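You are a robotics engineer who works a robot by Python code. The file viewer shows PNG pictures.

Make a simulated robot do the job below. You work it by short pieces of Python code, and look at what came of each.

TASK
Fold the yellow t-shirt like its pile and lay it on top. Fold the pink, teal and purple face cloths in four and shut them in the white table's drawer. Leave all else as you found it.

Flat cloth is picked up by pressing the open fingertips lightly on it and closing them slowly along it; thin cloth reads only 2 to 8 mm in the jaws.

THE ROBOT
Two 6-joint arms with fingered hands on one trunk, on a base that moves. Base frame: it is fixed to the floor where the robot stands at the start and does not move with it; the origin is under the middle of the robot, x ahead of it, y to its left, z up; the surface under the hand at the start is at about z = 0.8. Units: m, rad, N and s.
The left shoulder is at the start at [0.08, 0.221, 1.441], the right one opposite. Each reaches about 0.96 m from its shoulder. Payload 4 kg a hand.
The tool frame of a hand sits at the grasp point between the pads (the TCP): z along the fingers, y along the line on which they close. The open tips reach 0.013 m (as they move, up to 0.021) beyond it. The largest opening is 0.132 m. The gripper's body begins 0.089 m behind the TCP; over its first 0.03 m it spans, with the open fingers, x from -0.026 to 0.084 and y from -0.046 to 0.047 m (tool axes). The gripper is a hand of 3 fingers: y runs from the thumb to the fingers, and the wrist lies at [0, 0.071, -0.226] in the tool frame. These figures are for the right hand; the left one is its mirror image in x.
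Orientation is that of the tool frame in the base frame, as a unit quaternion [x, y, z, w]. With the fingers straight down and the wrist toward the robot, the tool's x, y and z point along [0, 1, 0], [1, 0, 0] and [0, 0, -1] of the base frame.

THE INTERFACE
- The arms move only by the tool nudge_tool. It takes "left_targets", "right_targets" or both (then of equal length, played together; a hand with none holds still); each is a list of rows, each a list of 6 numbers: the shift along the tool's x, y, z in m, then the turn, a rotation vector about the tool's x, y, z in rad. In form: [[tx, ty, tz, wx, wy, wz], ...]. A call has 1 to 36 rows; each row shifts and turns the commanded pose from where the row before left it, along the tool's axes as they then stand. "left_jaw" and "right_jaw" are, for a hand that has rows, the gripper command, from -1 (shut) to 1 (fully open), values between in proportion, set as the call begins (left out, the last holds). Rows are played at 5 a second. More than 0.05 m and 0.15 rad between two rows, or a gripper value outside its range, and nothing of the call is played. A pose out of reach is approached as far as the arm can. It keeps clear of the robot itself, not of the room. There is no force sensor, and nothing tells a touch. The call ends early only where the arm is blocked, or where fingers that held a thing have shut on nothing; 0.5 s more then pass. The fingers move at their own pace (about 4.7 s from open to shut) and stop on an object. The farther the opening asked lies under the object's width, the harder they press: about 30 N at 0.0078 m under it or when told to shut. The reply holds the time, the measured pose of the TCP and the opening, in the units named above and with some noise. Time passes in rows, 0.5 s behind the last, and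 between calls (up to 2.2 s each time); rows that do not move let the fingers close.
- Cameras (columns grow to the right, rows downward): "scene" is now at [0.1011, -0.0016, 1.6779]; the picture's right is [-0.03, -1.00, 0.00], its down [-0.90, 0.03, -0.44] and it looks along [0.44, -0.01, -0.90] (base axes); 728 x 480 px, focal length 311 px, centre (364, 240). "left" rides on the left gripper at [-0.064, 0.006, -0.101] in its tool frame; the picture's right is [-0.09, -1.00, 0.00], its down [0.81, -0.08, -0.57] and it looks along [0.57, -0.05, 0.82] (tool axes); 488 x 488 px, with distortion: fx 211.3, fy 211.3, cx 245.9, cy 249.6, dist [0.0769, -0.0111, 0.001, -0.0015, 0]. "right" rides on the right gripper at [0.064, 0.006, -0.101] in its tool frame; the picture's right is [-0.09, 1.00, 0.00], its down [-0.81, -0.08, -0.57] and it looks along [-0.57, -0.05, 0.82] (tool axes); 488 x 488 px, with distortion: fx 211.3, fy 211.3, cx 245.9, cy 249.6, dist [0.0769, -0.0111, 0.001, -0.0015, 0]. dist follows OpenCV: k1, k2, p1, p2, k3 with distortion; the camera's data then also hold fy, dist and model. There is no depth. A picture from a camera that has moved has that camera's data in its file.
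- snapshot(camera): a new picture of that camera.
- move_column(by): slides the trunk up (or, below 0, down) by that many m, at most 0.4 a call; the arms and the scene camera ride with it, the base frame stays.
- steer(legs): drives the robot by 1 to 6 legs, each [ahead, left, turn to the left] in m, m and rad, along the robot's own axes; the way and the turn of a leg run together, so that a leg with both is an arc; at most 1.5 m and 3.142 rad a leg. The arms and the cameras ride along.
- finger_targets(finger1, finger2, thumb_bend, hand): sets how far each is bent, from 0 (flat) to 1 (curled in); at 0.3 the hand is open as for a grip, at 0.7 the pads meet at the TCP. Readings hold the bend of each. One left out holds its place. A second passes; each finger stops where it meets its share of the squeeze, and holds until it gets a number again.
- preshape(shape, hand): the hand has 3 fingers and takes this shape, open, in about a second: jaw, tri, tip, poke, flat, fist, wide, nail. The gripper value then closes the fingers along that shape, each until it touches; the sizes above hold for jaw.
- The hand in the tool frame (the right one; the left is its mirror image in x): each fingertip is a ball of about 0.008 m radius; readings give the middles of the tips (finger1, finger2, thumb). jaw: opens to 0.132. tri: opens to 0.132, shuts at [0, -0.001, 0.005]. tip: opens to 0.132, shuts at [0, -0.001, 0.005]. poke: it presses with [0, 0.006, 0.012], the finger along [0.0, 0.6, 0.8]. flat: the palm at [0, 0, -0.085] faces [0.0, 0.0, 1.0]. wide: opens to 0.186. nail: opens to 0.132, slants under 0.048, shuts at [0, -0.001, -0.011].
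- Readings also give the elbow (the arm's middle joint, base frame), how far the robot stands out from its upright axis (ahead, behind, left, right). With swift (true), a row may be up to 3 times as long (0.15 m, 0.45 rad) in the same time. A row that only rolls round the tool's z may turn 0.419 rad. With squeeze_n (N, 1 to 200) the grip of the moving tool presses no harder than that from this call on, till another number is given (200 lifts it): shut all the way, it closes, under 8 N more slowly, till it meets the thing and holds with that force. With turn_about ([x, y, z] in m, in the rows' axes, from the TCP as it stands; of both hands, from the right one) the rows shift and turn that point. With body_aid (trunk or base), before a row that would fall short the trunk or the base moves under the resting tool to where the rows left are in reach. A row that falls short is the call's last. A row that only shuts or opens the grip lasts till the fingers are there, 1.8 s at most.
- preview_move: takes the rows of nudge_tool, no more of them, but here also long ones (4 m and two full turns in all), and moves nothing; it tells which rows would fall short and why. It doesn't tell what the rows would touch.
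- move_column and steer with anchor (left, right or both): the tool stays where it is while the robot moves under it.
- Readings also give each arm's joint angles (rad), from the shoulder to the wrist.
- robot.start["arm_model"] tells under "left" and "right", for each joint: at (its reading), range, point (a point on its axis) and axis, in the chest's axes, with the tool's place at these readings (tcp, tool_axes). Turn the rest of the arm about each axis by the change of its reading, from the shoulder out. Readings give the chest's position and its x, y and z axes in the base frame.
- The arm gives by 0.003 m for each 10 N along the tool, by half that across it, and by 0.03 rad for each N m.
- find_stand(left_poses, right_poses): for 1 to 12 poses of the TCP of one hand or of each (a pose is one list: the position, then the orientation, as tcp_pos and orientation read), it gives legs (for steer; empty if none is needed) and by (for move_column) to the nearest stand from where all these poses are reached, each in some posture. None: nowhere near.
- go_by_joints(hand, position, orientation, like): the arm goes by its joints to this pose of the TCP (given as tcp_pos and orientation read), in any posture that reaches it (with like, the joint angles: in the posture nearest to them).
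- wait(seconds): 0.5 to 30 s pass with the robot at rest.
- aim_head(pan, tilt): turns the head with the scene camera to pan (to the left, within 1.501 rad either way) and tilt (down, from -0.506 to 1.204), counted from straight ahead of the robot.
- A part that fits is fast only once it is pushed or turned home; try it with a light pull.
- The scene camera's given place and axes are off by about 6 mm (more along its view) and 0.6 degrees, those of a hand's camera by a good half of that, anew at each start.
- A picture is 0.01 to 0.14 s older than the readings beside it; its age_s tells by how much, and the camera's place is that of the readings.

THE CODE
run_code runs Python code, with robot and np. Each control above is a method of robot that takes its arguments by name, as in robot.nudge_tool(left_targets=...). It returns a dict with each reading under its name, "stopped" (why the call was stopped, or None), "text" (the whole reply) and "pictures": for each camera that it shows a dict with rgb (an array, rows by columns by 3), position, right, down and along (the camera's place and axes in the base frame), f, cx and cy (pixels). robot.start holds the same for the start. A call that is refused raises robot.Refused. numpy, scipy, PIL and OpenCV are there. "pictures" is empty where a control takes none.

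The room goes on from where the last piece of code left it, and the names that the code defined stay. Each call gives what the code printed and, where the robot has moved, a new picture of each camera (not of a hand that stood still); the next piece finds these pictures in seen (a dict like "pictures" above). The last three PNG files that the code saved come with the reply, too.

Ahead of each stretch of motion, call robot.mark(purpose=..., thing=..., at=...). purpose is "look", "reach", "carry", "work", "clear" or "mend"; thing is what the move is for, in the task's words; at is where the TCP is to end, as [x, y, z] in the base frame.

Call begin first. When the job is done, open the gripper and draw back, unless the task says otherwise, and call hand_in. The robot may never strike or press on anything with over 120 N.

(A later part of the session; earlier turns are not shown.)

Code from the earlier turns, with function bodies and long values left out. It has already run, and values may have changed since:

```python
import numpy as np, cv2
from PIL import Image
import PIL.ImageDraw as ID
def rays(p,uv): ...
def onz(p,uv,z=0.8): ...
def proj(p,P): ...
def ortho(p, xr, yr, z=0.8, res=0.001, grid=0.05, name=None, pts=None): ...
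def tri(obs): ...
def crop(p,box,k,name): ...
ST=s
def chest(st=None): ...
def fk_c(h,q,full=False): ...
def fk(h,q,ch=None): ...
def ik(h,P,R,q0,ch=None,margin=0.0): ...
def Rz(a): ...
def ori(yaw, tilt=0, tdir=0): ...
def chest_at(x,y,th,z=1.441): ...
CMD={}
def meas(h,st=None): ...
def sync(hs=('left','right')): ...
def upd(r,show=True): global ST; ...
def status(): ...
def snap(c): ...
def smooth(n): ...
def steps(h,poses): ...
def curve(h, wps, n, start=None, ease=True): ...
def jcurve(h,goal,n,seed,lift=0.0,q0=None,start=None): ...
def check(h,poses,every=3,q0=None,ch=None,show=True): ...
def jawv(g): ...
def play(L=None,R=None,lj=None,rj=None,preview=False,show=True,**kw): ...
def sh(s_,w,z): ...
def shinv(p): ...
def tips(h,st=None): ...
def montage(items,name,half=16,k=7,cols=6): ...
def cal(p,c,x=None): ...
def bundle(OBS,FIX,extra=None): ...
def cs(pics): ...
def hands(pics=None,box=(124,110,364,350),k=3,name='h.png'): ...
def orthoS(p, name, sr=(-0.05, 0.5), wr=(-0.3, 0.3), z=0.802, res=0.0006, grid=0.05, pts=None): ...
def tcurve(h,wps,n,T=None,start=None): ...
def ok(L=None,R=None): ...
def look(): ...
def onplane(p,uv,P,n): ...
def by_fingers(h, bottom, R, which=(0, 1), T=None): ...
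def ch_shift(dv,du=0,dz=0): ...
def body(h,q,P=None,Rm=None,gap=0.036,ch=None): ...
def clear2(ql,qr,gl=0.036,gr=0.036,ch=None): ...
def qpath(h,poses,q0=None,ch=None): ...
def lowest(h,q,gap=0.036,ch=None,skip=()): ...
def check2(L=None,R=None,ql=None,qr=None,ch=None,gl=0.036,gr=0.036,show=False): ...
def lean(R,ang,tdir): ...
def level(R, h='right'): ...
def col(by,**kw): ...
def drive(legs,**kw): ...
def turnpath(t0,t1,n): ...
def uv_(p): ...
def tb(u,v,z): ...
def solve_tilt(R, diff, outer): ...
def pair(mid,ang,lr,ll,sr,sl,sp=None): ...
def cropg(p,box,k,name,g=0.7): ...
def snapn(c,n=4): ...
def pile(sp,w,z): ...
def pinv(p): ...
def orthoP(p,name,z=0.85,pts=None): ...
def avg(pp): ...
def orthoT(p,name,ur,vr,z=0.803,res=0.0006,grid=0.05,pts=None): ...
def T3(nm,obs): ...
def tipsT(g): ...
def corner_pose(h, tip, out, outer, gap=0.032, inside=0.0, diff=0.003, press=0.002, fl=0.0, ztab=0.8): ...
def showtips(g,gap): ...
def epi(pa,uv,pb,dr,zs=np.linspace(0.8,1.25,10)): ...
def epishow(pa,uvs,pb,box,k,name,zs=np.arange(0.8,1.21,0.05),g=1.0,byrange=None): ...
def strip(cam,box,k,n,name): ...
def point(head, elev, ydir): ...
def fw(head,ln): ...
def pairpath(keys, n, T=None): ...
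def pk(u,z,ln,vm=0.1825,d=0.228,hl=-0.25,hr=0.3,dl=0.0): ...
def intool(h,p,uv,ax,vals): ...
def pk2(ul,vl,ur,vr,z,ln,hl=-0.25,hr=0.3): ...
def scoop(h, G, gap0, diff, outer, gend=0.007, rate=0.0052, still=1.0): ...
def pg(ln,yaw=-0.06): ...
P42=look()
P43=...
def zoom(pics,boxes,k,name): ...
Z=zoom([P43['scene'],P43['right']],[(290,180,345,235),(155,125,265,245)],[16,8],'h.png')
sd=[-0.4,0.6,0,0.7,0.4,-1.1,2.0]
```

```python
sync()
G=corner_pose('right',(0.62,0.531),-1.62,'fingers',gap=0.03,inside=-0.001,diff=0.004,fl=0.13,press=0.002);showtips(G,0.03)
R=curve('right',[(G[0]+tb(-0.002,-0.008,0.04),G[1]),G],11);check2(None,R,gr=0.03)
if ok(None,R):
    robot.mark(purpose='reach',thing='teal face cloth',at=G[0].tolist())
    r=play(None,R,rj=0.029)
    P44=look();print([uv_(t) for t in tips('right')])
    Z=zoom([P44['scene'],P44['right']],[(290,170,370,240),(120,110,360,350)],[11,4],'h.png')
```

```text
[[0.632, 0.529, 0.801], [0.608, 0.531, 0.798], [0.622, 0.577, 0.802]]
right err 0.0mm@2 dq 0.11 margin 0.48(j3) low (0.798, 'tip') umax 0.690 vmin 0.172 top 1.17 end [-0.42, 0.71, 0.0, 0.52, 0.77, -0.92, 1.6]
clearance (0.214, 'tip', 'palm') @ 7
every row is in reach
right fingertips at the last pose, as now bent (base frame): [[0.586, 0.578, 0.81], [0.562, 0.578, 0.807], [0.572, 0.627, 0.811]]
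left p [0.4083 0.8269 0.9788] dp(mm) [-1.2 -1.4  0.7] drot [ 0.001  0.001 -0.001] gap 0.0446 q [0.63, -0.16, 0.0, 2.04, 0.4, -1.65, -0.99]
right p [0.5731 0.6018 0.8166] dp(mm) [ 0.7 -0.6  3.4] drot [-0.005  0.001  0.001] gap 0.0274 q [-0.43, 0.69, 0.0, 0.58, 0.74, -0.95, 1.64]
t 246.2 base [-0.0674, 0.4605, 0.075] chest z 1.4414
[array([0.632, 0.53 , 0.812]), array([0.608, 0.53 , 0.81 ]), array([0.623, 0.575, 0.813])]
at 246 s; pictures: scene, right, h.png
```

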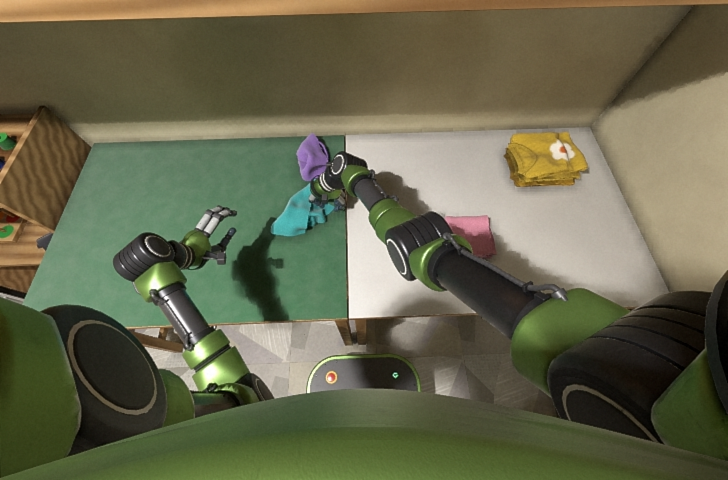

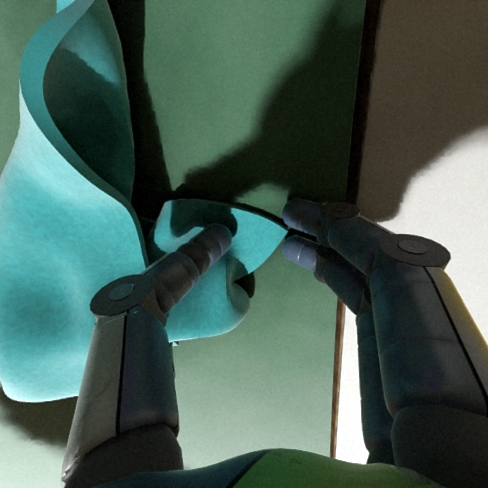

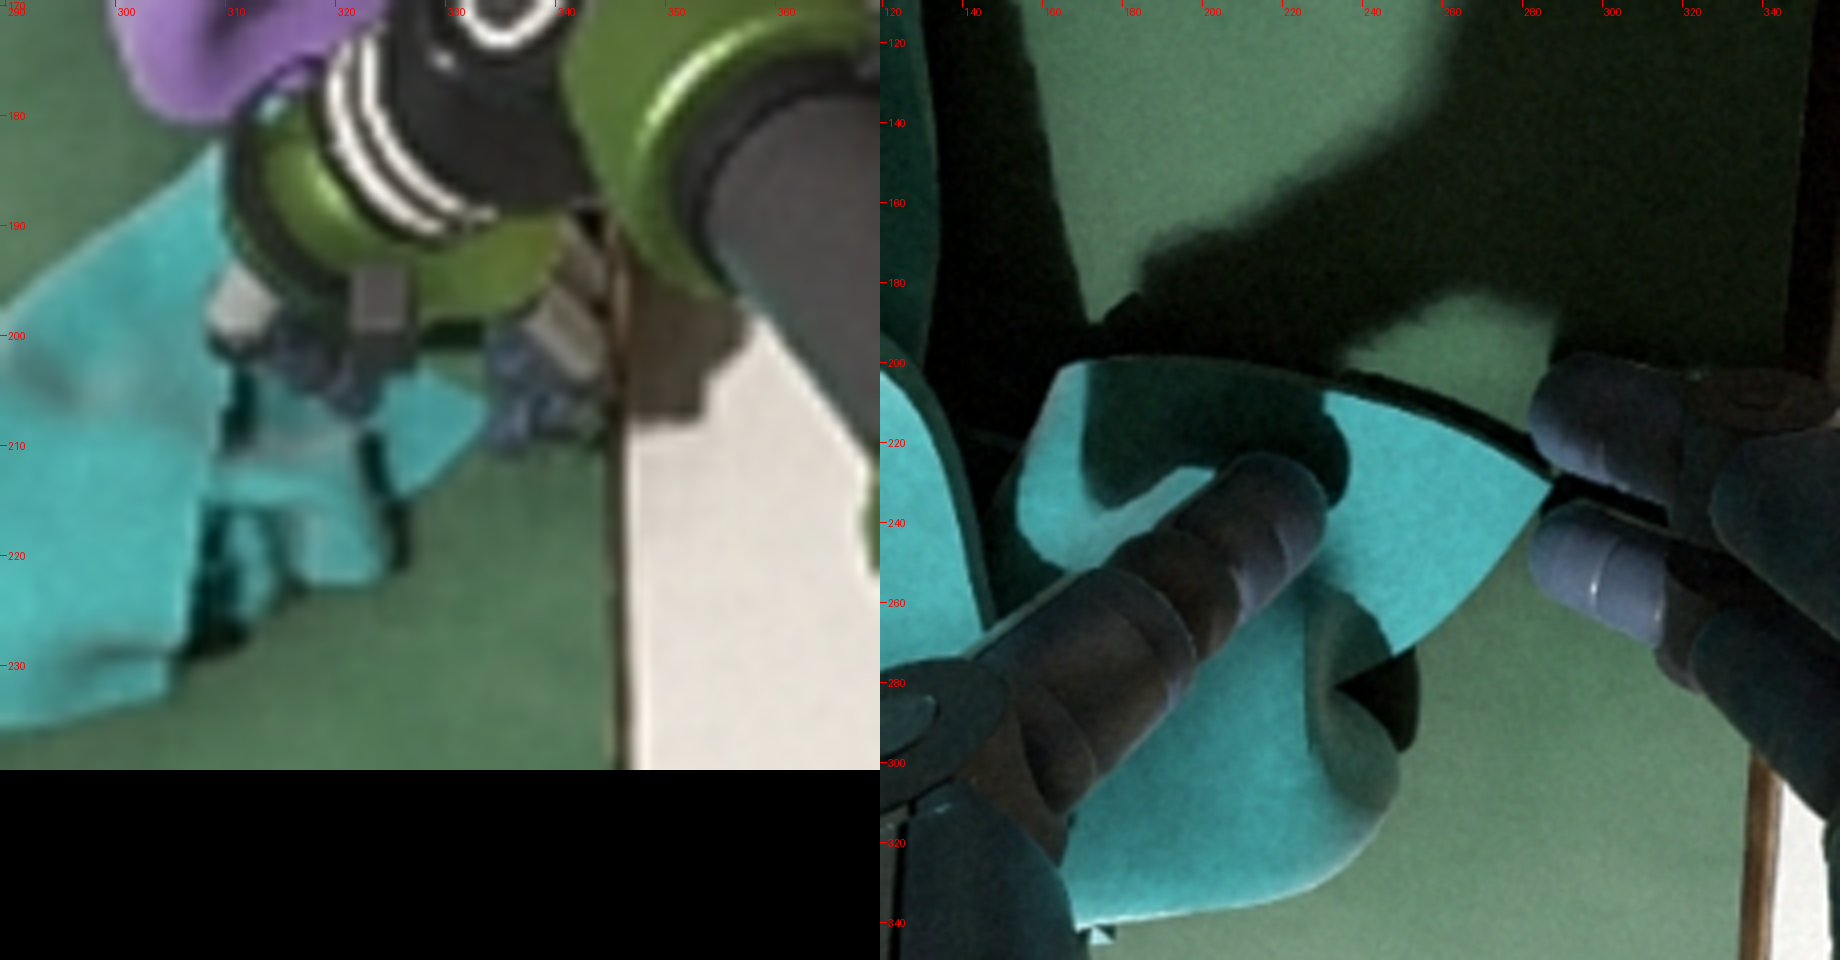

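```python
R=scoop('right',G,0.029,0.004,'fingers',gend=0.005);R=R+[R[-1]]*2
check2(None,R,gr=0.01)
robot.mark(purpose='reach',thing='teal face cloth',at=R[-1][0].tolist())
r=play(None,R,rj=0)
P45=look()
Z=zoom([P45['scene'],P45['right']],[(290,170,370,240),(120,110,360,350)],[11,4],'h.png')
H=(tb(0.58,0.42,1.19),ori(0.25,1.35,0.25))
print(ST['right_fingertips'])
```

```text
right err 0.0mm@3 dq 0.12 margin 0.37(j3) low (0.798, 'tip') umax 0.691 vmin 0.171 top 1.12 end [-0.43, 0.77, 0.0, 0.4, 0.85, -0.87, 1.52]
clearance (0.212, 'tip', 'palm') @ 4
left p [0.409  0.8267 0.9785] dp(mm) [-0.5 -1.6  0.4] drot [ 0.001  0.001 -0.001] gap 0.0446 q [0.63, -0.15, 0.0, 2.04, 0.4, -1.65, -0.99]
right p [0.574  0.6132 0.8166] dp(mm) [ 2.  -1.   3.4] drot [-0.006 -0.003 -0.004] gap 0.0 q [-0.43, 0.71, 0.0, 0.53, 0.8, -0.92, 1.59]
t 248.1 base [-0.0674, 0.4605, 0.075] chest z 1.4413
[[0.0117, 0.0036, 0.0064], [-0.0116, 0.0128, 0.0057], [0.0003, -0.0058, 0.0038]]
at 248 s; pictures: scene, right, h.png
```

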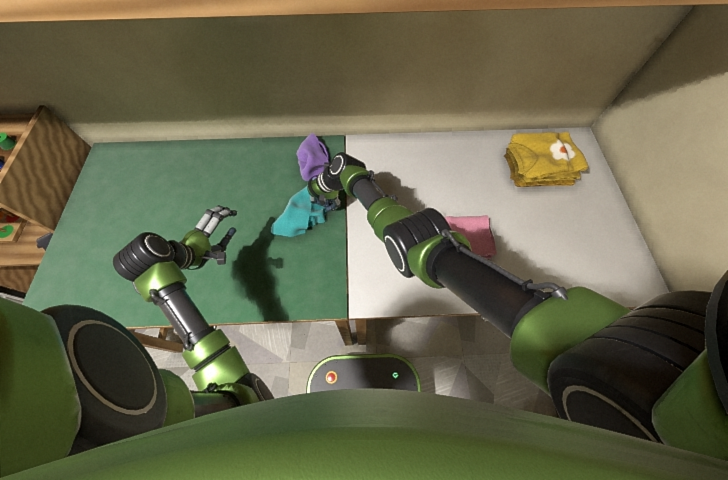

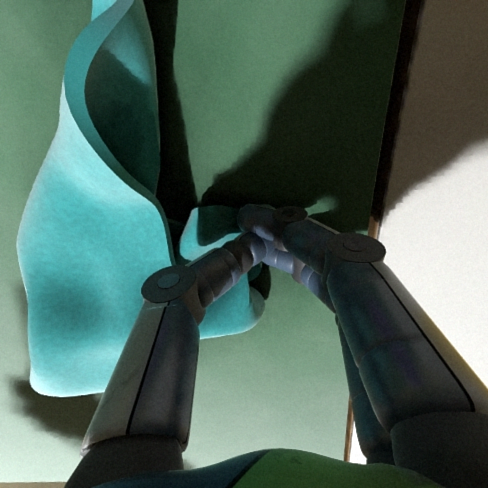

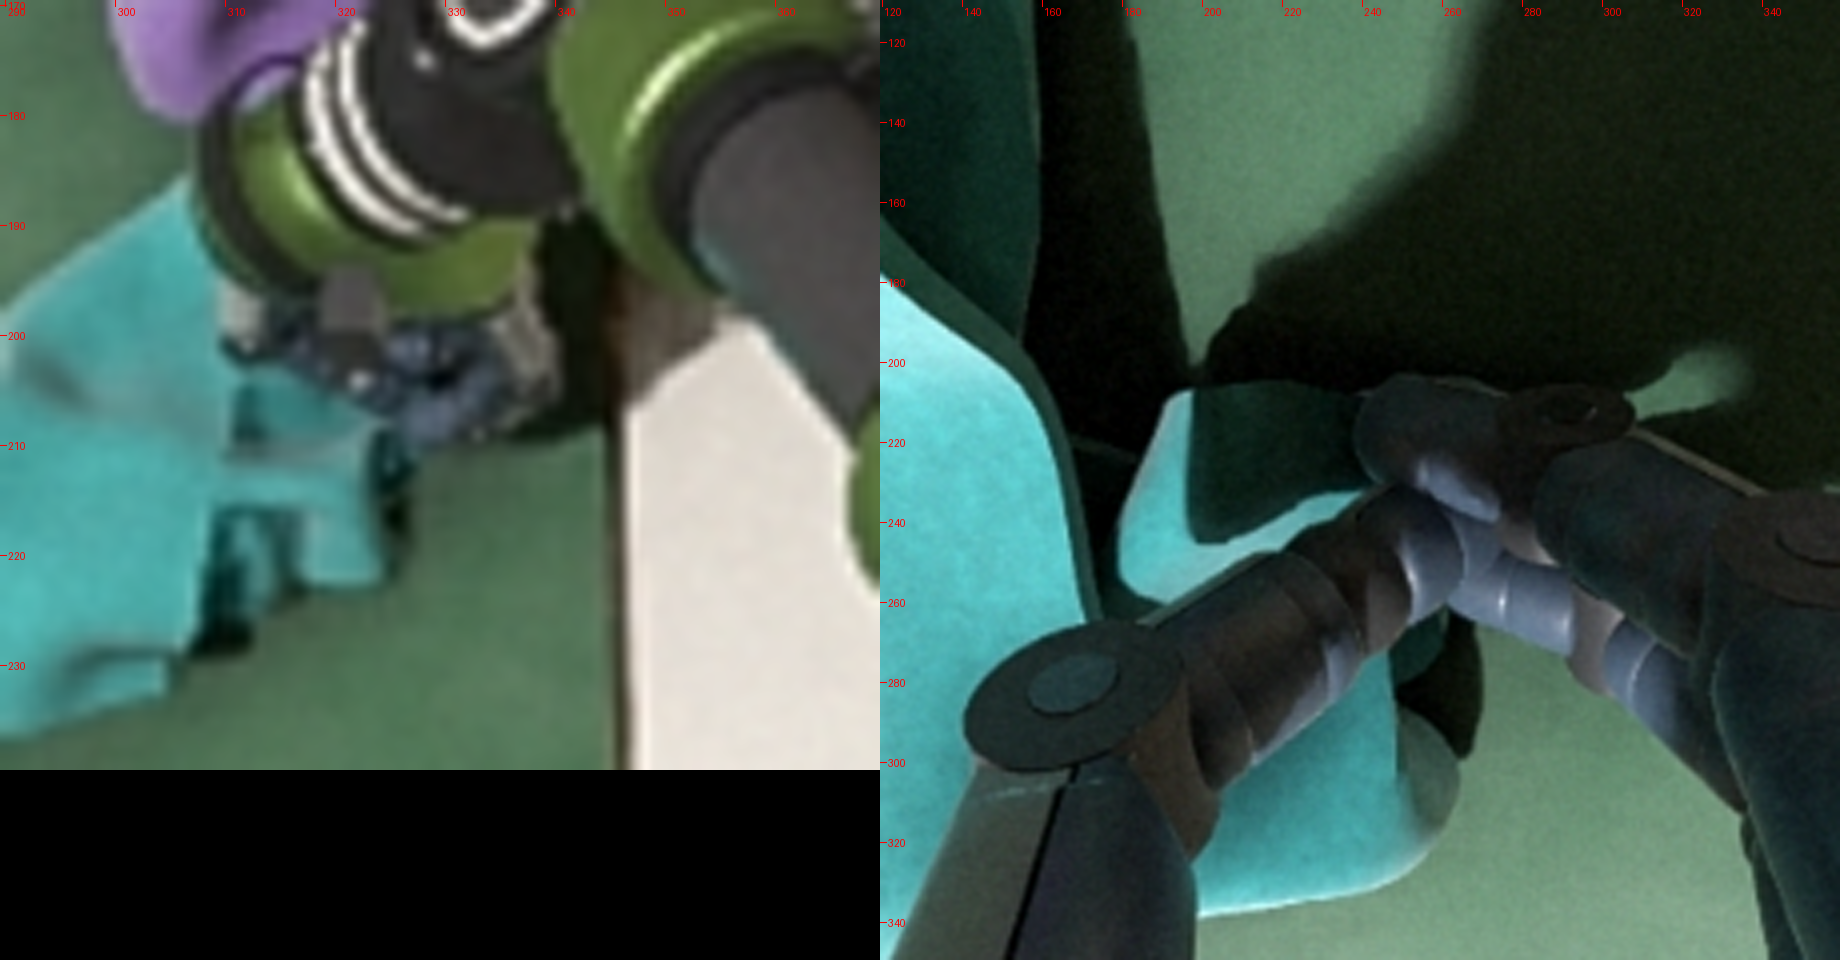

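```python
up=(CMD['right'][0]+tb(-0.003,-0.004,0.03),CMD['right'][1])
robot.mark(purpose='carry',thing='teal face cloth',at=up[0].tolist())
r=play(None,curve('right',[up],4))
P46=look()
def gam(p,g=0.6): return {**p,'rgb':(255*(p['rgb']/255.)**g).astype(np.uint8)}
Z=zoom([P46['scene'],gam(P46['right'])],[(290,170,370,240),(160,140,340,330)],[11,5],'h.png')
print(ST['right_fingertips'])
```

```text
left p [0.4093 0.8274 0.9784] dp(mm) [-0.2 -0.9  0.3] drot [ 0.001  0.001 -0.001] gap 0.0446 q [0.63, -0.16, 0.0, 2.04, 0.4, -1.65, -0.99]
right p [0.5692 0.6096 0.8437] dp(mm) [-0.1 -0.4  0.5] drot [-0.004 -0.003 -0.004] gap 0.0 q [-0.43, 0.61, 0.0, 0.8, 0.72, -1.03, 1.73]
t 249.9 base [-0.0674, 0.4605, 0.076] chest z 1.4413
[[0.0121, -0.0051, 0.0018], [-0.0114, 0.0077, 0.0044], [-0.0004, 0.0036, 0.0004]]
at 250 s; pictures: scene, right, h.png
```

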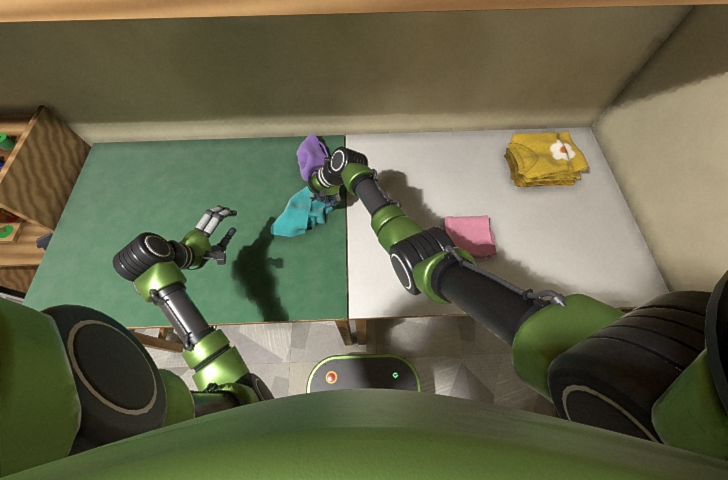

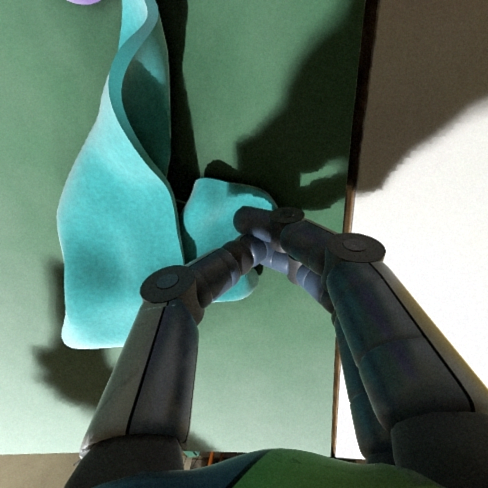

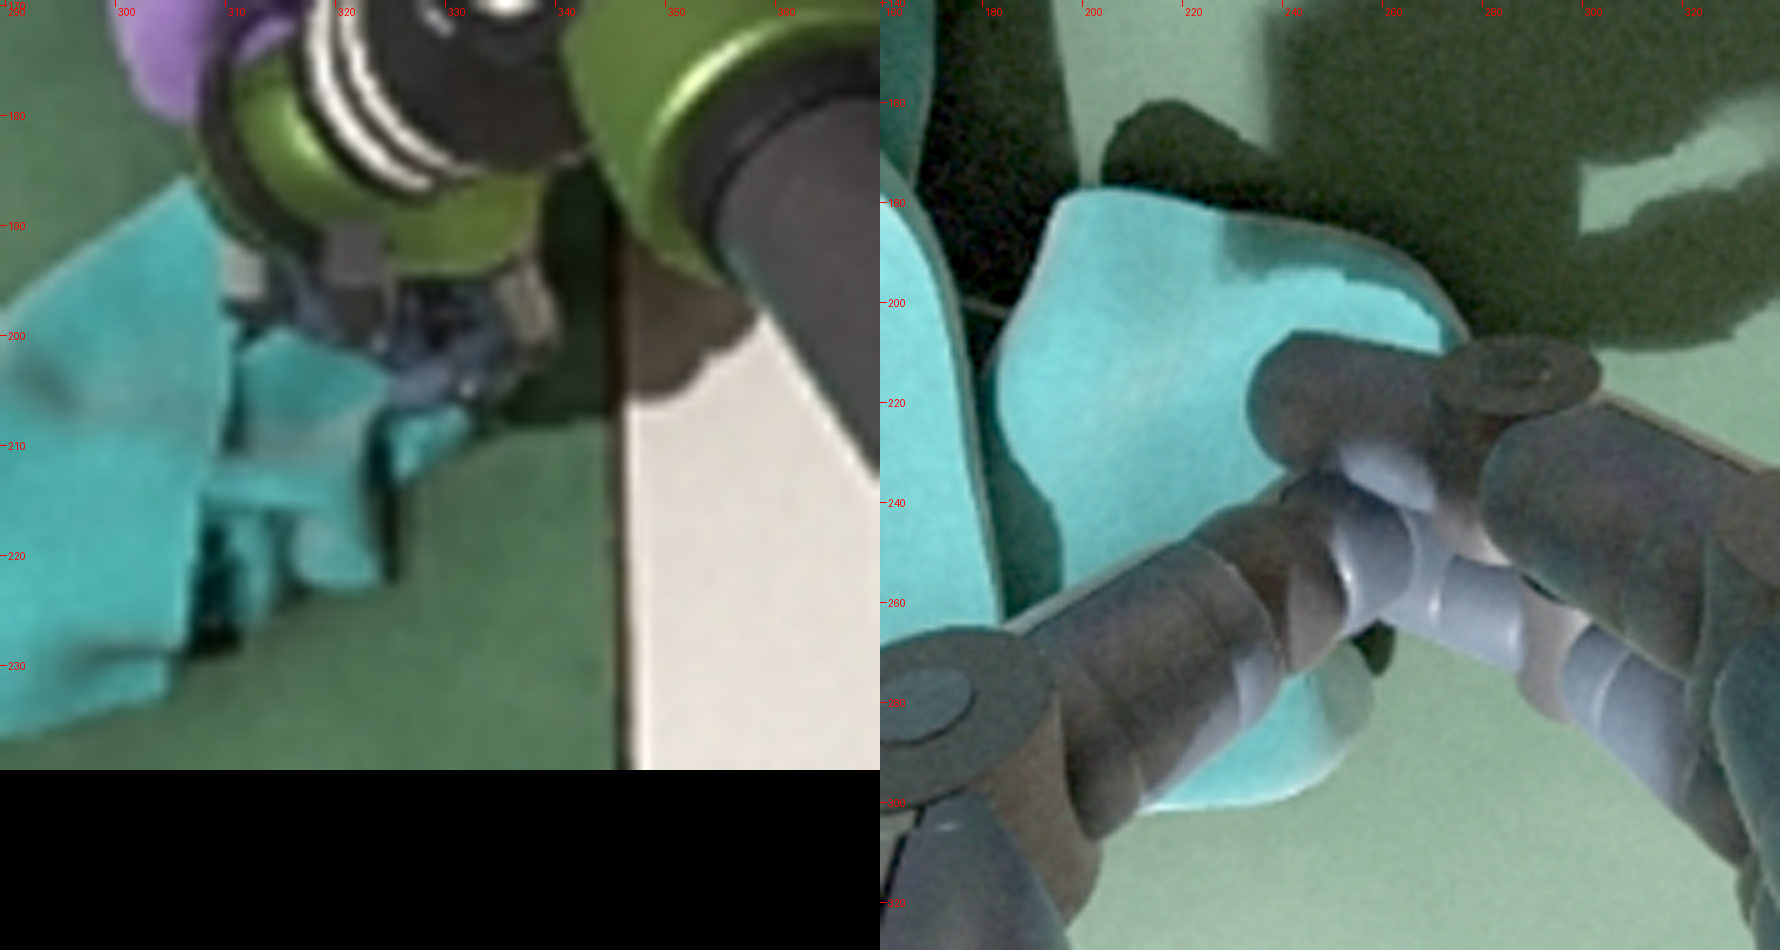

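```python
def onv(p,uv,v):
    n=tb(0,1,0);d=rays(p,[uv])[0];o=np.array(p['position']);return o+d*(v-o@n)/(d@n)
k=600/110
for X,Y in [(1250,15),(1247,70),(1238,115),(1215,180),(1235,250),(1300,320),(1405,420),(1320,130),(1400,270),(1470,400)]:
    print((X,Y),[uv_(onv(P42['right'],((X-1200)/k-.5,Y/k-.5),v)).tolist() for v in (0.6,0.615)])
Z=zoom([P43['scene'],gam(P43['right'],0.8),gam(P43['left'],0.8)],[(285,165,330,225),(110,0,200,150),(245,30,335,150)],[14,6,7],'h.png')
Z2=zoom([gam(P44['right'],0.8),gam(P46['right'],0.8)],[(0,0,180,260),(40,0,220,260)],[4,4],'s.png')
```

```text
(1250, 15) [[0.738, 0.6, 0.813], [0.743, 0.615, 0.811]]
(1247, 70) [[0.726, 0.6, 0.821], [0.73, 0.615, 0.819]]
(1238, 115) [[0.716, 0.6, 0.829], [0.72, 0.615, 0.827]]
(1215, 180) [[0.701, 0.6, 0.844], [0.705, 0.615, 0.842]]
(1235, 250) [[0.686, 0.6, 0.848], [0.689, 0.615, 0.847]]
(1300, 320) [[0.67, 0.6, 0.842], [0.673, 0.615, 0.841]]
(1405, 420) [[0.645, 0.6, 0.83], [0.647, 0.615, 0.828]]
(1320, 130) [[0.715, 0.6, 0.811], [0.718, 0.615, 0.808]]
(1400, 270) [[0.683, 0.6, 0.809], [0.686, 0.615, 0.807]]
(1470, 400) [[0.651, 0.6, 0.809], [0.653, 0.615, 0.806]]
at 250 s; pictures: h.png, s.png
```

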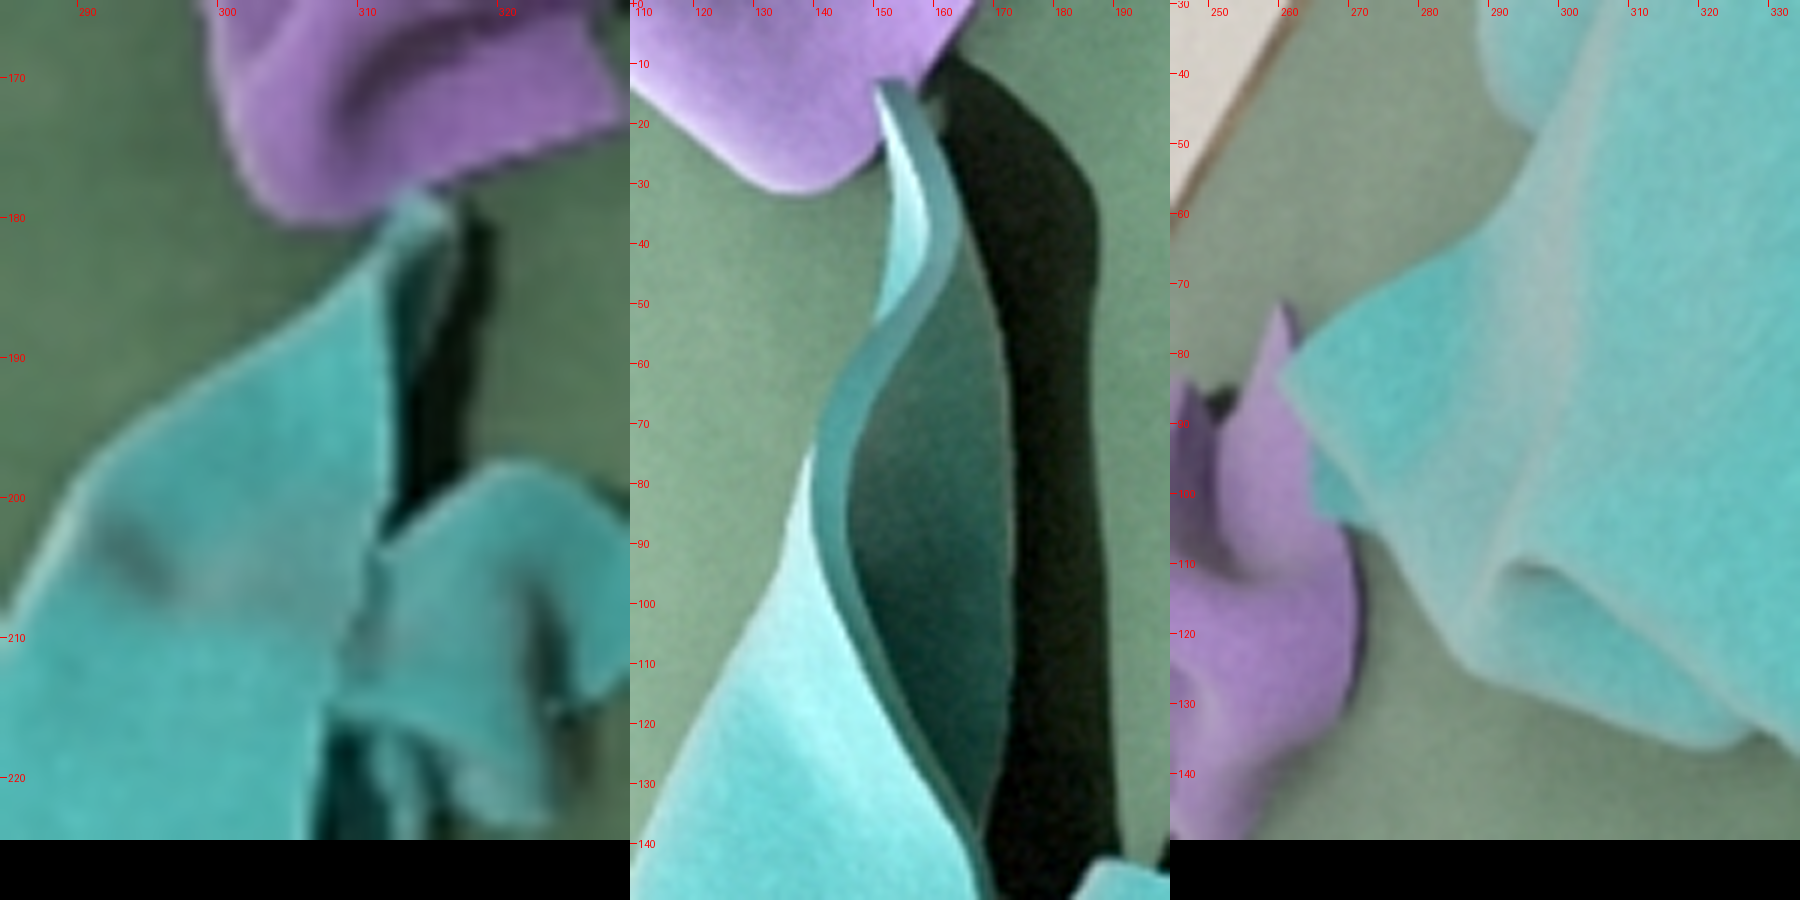

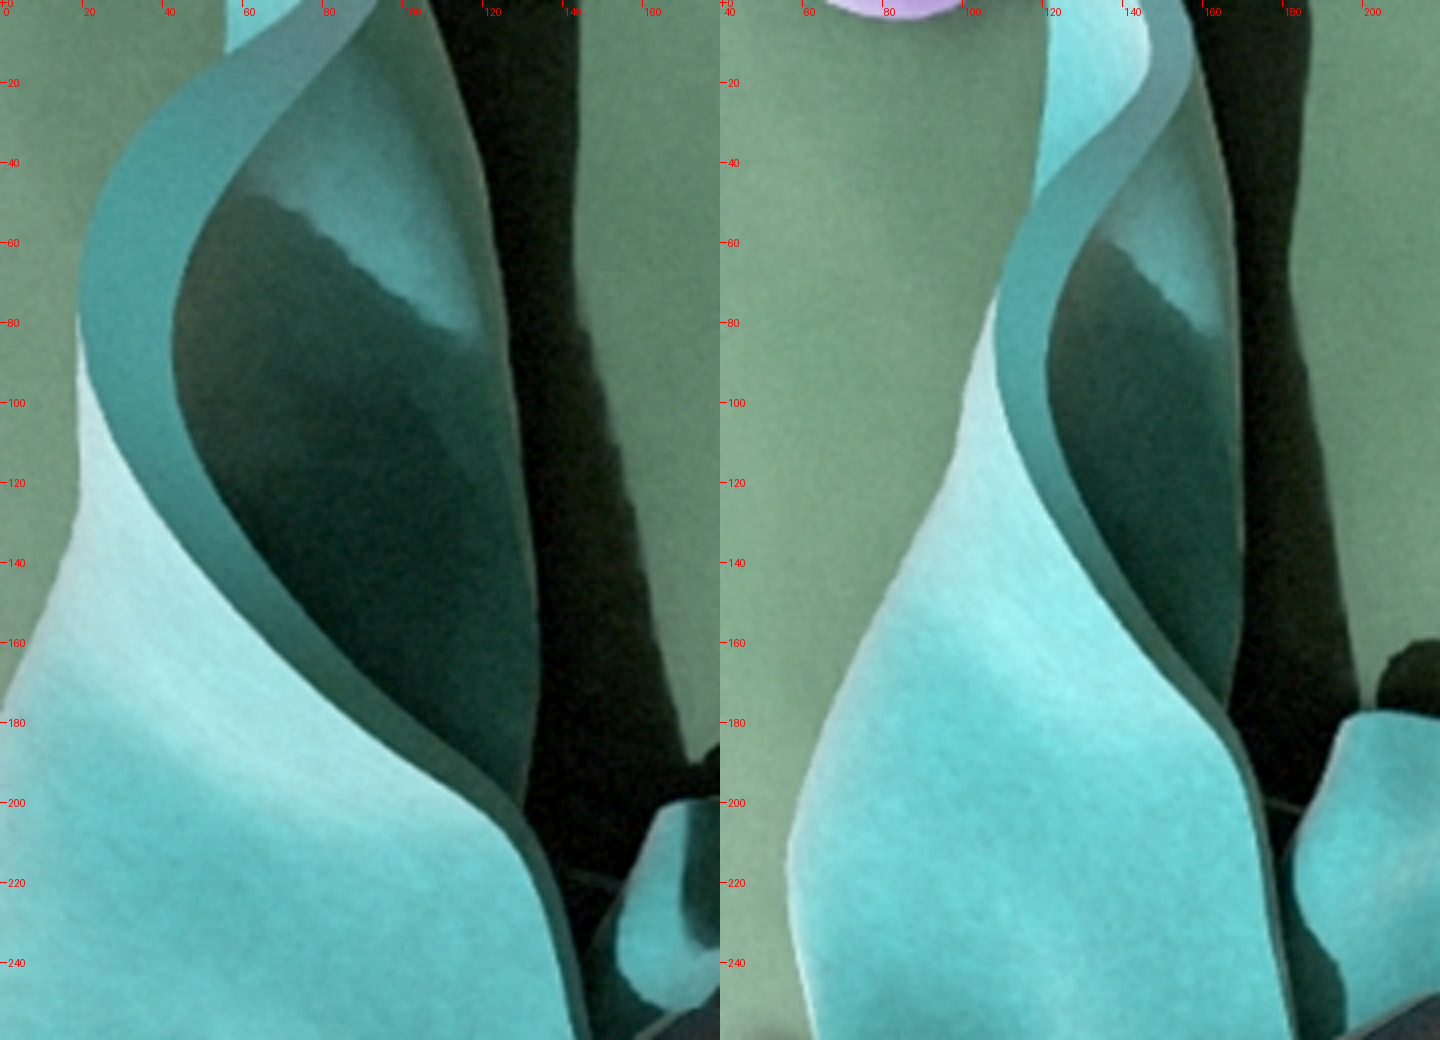

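```python
robot.mark(purpose='mend',thing='teal face cloth',at=tb(0.62,0.565,0.85).tolist())
col(-0.04,anchor='right')
sync()
G=corner_pose('right',(0.619,0.533),-1.52,'fingers',gap=0.042,inside=0.006,diff=0.003,fl=0.0,press=0.002);showtips(G,0.042)
pre=(G[0]+[0,0,0.036],G[1])
R=curve('right',[pre],5)+[pre]*2;check2(None,R+curve('right',[G],4,start=pre),gr=0.042)
r=play(None,R,rj=0.042)
P47=look()
Z=zoom([P47['scene'],gam(P47['right'],0.7)],[(285,170,365,240),(130,130,330,330)],[11,5],'h.png')
```

```text
left p [0.4093 0.8273 0.939 ] dp(mm) [-0.2 -0.9  0.3] drot [ 0.001  0.001 -0.001] gap 0.0446 q [0.63, -0.16, 0.0, 2.04, 0.4, -1.65, -0.99]
right p [0.5692 0.6093 0.8438] dp(mm) [-0.1 -0.4  0.5] drot [-0.004 -0.003 -0.004] gap 0.0011 q [-0.43, 0.58, 0.0, 0.98, 0.68, -1.14, 1.83]
t 251.6 base [-0.0674, 0.4605, 0.076] chest z 1.4017
[[0.631, 0.54, 0.798], [0.607, 0.538, 0.798], [0.616, 0.598, 0.801]]
right err 0.3mm@10 dq 0.17 margin 0.18(j3) low (0.798, 'tip') umax 0.703 vmin 0.171 top 1.15 end [-0.42, 0.93, 0.0, 0.21, 0.83, -1.02, 1.53]
clearance (0.198, 'tip', 'palm') @ 2
left p [0.4092 0.8272 0.9387] dp(mm) [-0.1 -0.1 -0.3] drot [-0.002  0.    -0.002] gap 0.0446 q [0.63, -0.16, 0.0, 2.04, 0.4, -1.65, -0.99]
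right p [0.5686 0.6166 0.848 ] dp(mm) [ 0.6 -0.4 -0.1] drot [-0.     0.003  0.   ] gap 0.0425 q [-0.42, 0.75, 0.0, 0.7, 0.73, -1.24, 1.76]
t 253.4 base [-0.0674, 0.4605, 0.076] chest z 1.4017
at 253 s; pictures: scene, right, left, h.png
```

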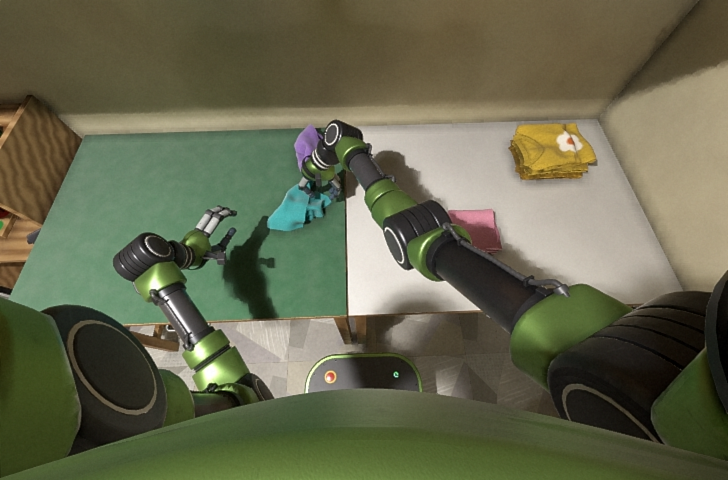

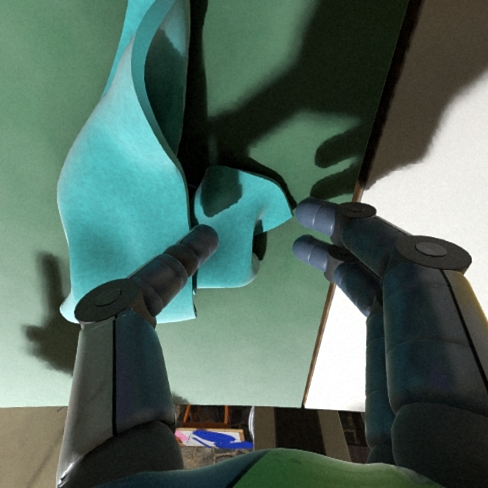

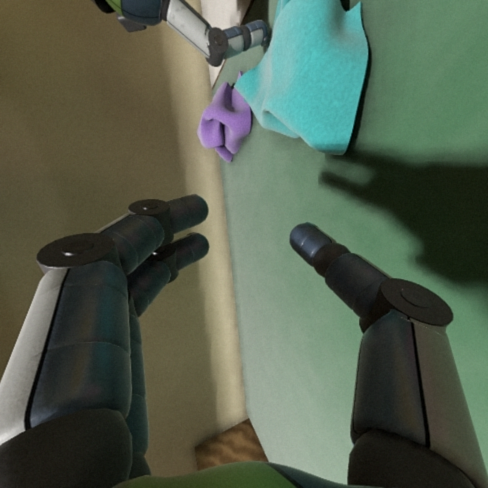

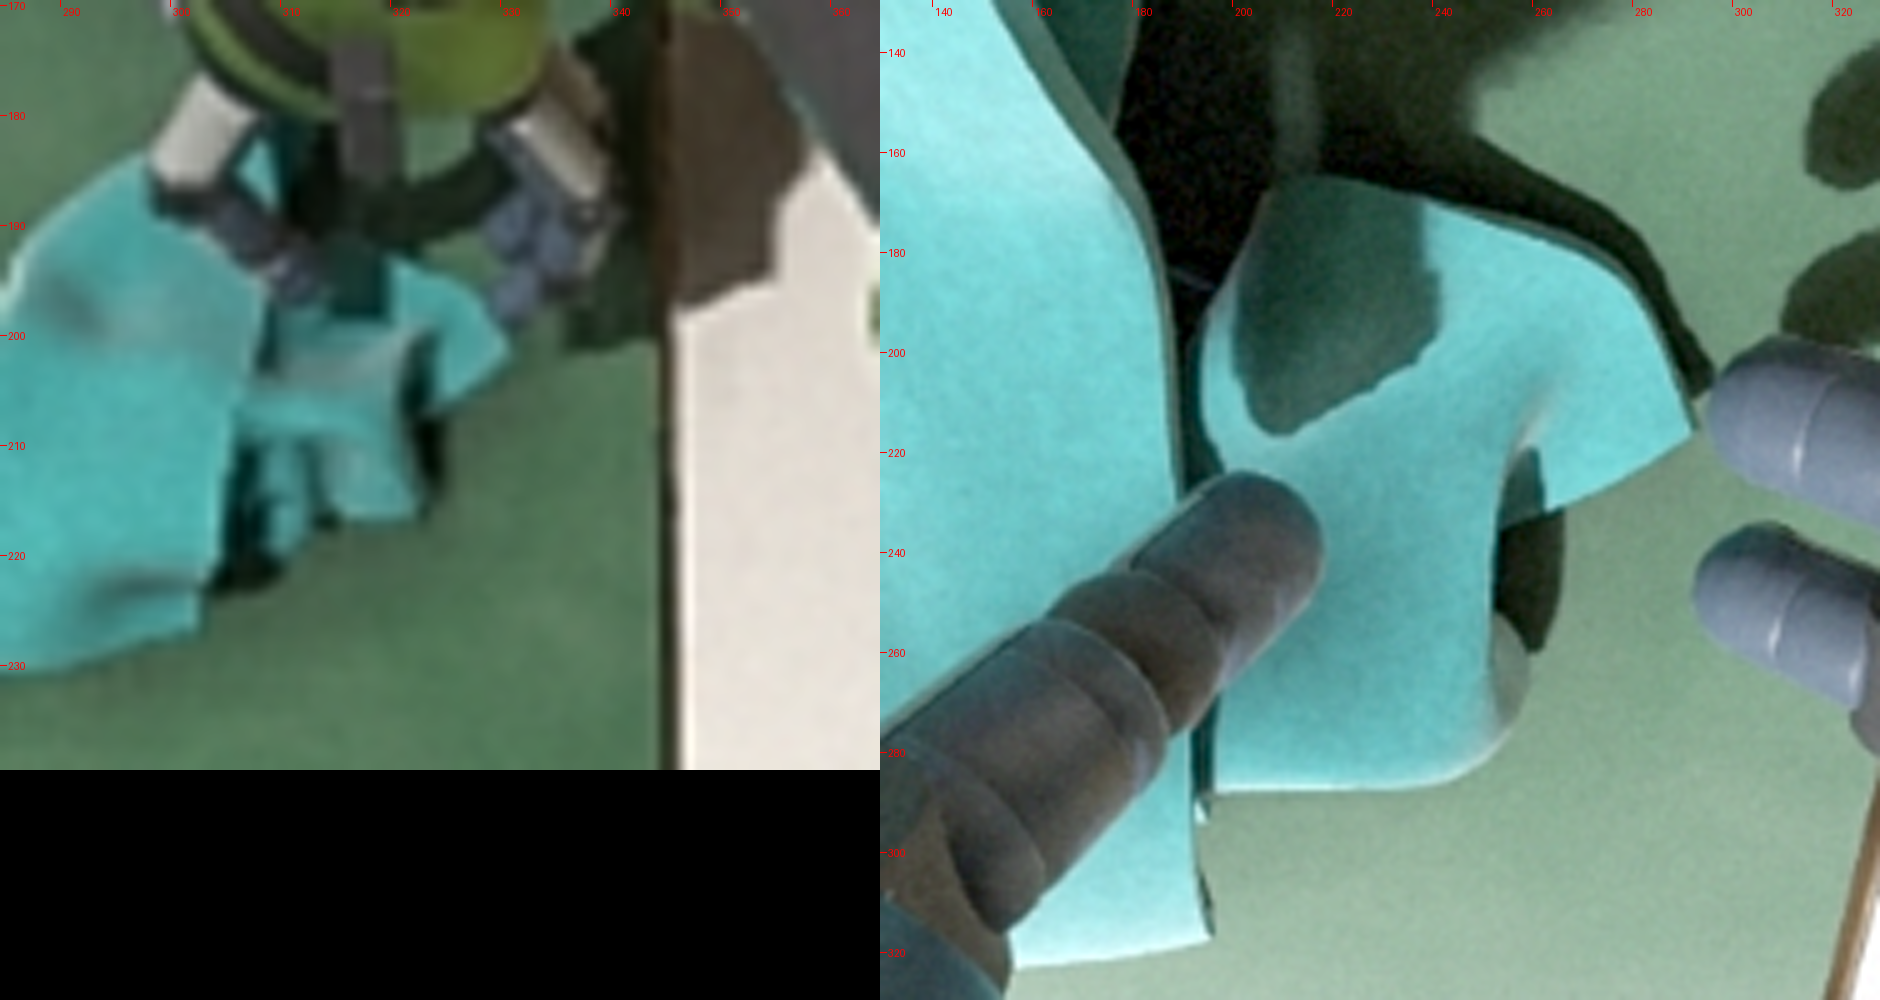

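```python
Xr=T3('tip',[Z(511,352),Z(1695,432)])
Xa=T3('near edge',[Z(435,415),Z(1545,512)])
Xb=T3('far knee',[Z(462,280),Z(1625,280)])
Xc=T3('far at shadow',[Z(392,257),Z(1422,203)])
Xd=T3('shadow corner',[Z(388,318),Z(1440,335)])
Xe=T3('inner near',[Z(245,405),Z(1215,790)])
pts=[G[0]+G[1]@np.array(t) for t in tipsT(0.042)]
print([ (proj(P47['right'],p-[0,0,0.002])[0]+0.5-[130,130])*5+[880,0] for p in pts])
```

```text
tip [0.614 0.541 0.81 ] [[0.0, -0.0], [-0.1, 0.0]]
near edge [0.597 0.563 0.804] [[0.2, -0.0], [-0.8, 0.1]]
far knee [0.637 0.554 0.814] [[0.5, -0.1], [-2.4, 0.5]]
far at shadow [0.647 0.577 0.811] [[-0.3, 0.0], [1.3, -0.1]]
shadow corner [0.628 0.577 0.808] [[0.1, -0.0], [-0.3, 0.0]]
inner near [0.577 0.61  0.844] [[0.2, 0.1], [-1.1, 0.1]]
[array([1713.0596,  299.5607]), array([1705.3288,  456.478 ]), array([1303.0208,  419.4322])]
at 253 s; pictures: none, as the robot has not moved
```

```python
G=corner_pose('right',(0.6215,0.548),-1.66,'fingers',gap=0.035,inside=0.0,diff=0.0015,fl=0.04,press=0.001);showtips(G,0.035)
R=curve('right',[(G[0]+[0,0,0.018],G[1]),G],7);check2(None,R,gr=0.035)
if ok(None,R):
    robot.mark(purpose='mend',thing='teal face cloth',at=G[0].tolist())
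    r=play(None,R,rj=0.035)
    P48=look();print([uv_(t) for t in tips('right')])
    Z=zoom([P48['scene'],gam(P48['right'],0.7)],[(285,170,365,240),(140,140,340,340)],[11,5],'h.png')
```

```text
[[0.633, 0.547, 0.8], [0.61, 0.549, 0.799], [0.626, 0.6, 0.8]]
right err 0.0mm@3 dq 0.08 margin 0.44(j3) low (0.799, 'tip') umax 0.705 vmin 0.171 top 1.14 end [-0.45, 0.81, 0.0, 0.47, 0.71, -0.98, 1.77]
clearance (0.194, 'tip', 'palm') @ 3
every row is in reach
right fingertips at the last pose, as now bent (base frame): [[0.586, 0.595, 0.808], [0.562, 0.595, 0.807], [0.574, 0.655, 0.809]]
left p [0.4087 0.827  0.9389] dp(mm) [-0.6 -0.3 -0.1] drot [-0.002  0.    -0.002] gap 0.0446 q [0.63, -0.15, 0.0, 2.04, 0.4, -1.65, -0.99]
right p [0.5747 0.625  0.8171] dp(mm) [0.8 1.9 4.6] drot [0.008 0.004 0.004] gap 0.0356 q [-0.45, 0.78, 0.0, 0.54, 0.7, -1.02, 1.8]
t 255.3 base [-0.0675, 0.4605, 0.076] chest z 1.4019
[array([0.634, 0.55 , 0.813]), array([0.61 , 0.55 , 0.812]), array([0.627, 0.6  , 0.815])]
at 255 s; pictures: scene, right, h.png
```

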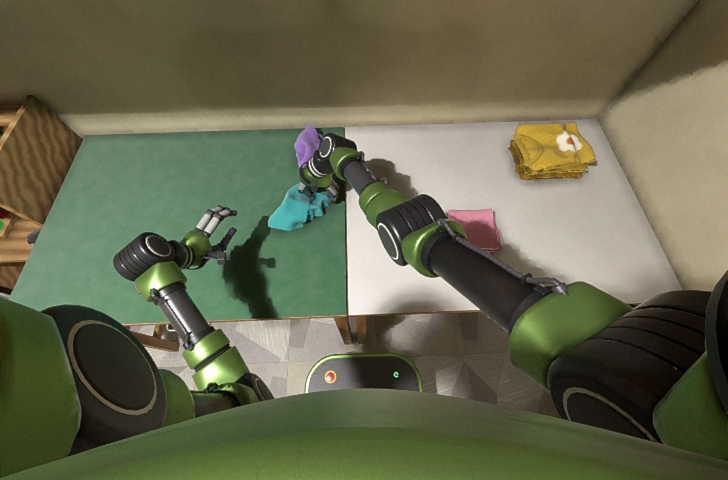

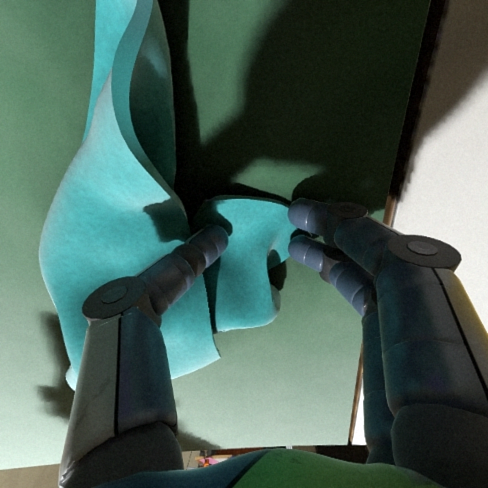

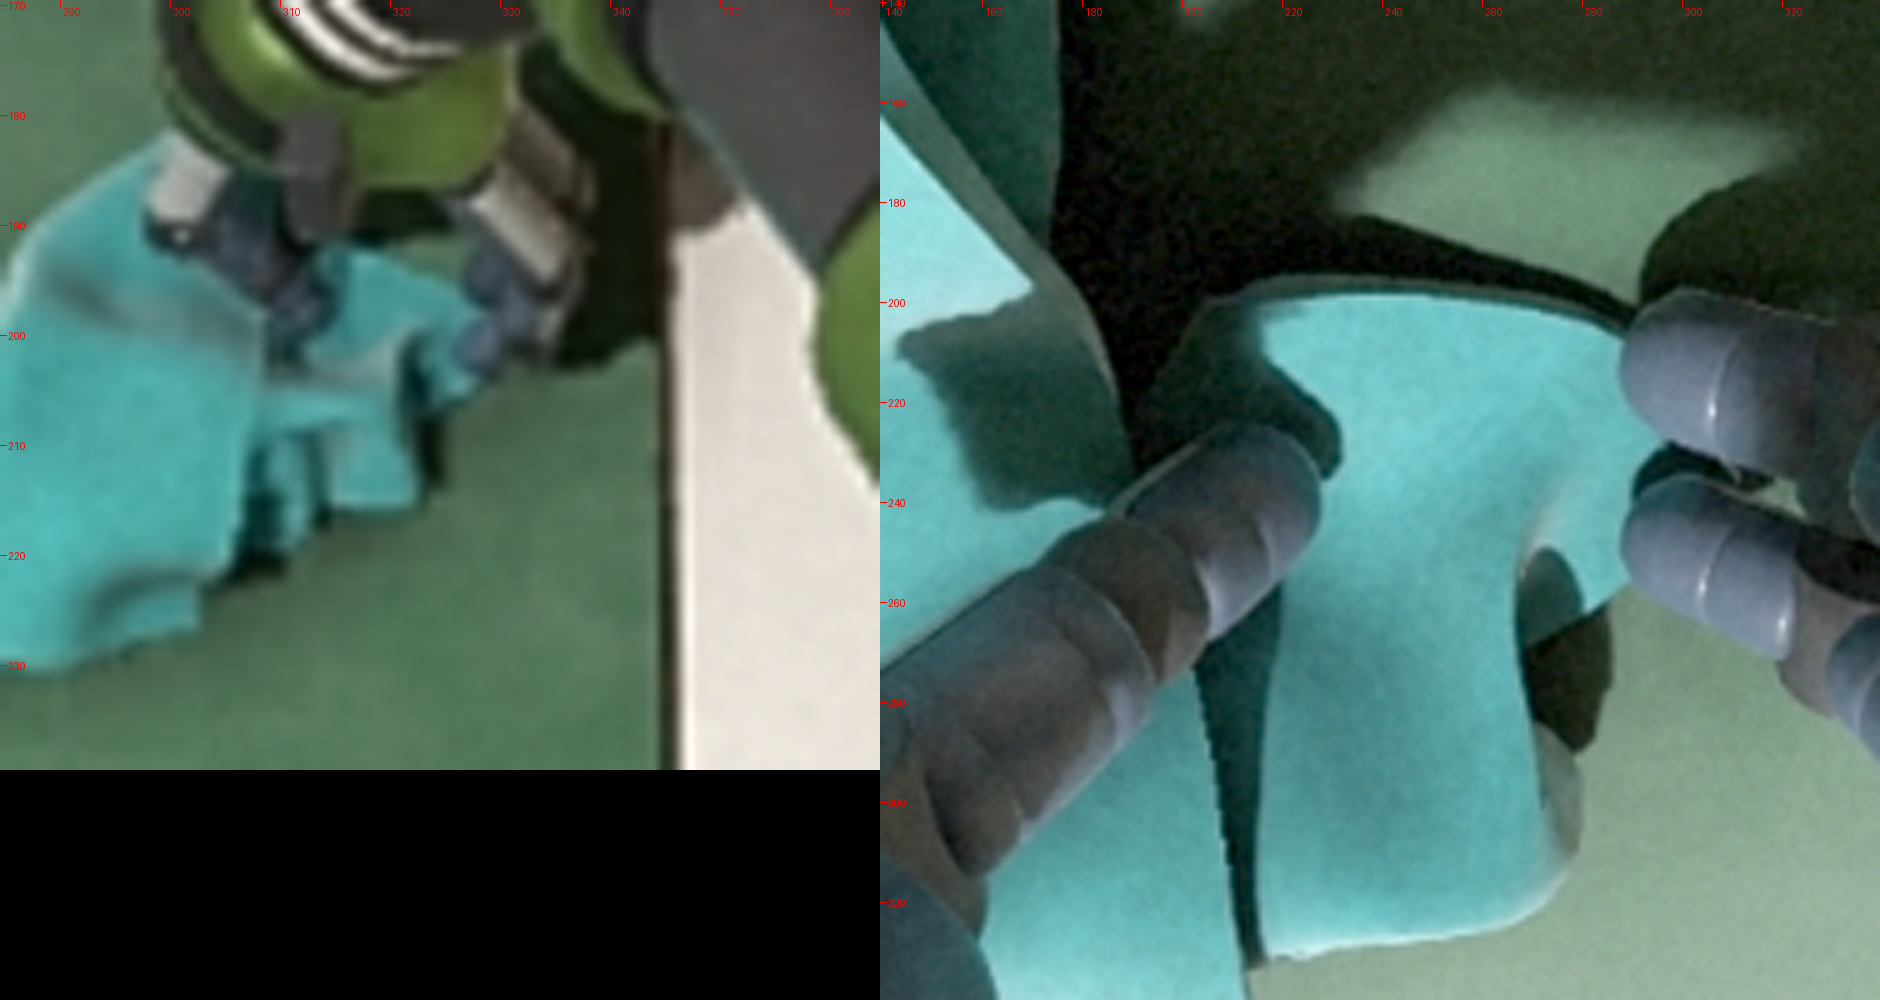

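```python
robot.mark(purpose='mend',thing='teal face cloth',at=G[0].tolist())
r=play(None,[G]*3,rj=0.017)
P49=look();print([uv_(t) for t in tips('right')])
Z=zoom([P49['scene'],gam(P49['right'],0.7)],[(285,170,365,240),(140,140,340,340)],[11,5],'h.png')
```

```text
left p [0.409  0.8272 0.9388] dp(mm) [-0.3 -0.1 -0.2] drot [0. 0. 0.] gap 0.0446 q [0.63, -0.16, 0.0, 2.04, 0.4, -1.65, -0.99]
right p [0.5751 0.6241 0.8144] dp(mm) [1.2 1.  1.9] drot [0.003 0.004 0.002] gap 0.0108 q [-0.45, 0.78, 0.0, 0.54, 0.69, -1.01, 1.8]
t 257.4 base [-0.0674, 0.4605, 0.076] chest z 1.4018
[array([0.636, 0.563, 0.81 ]), array([0.613, 0.566, 0.81 ]), array([0.626, 0.584, 0.812])]
at 257 s; pictures: scene, right, h.png
```

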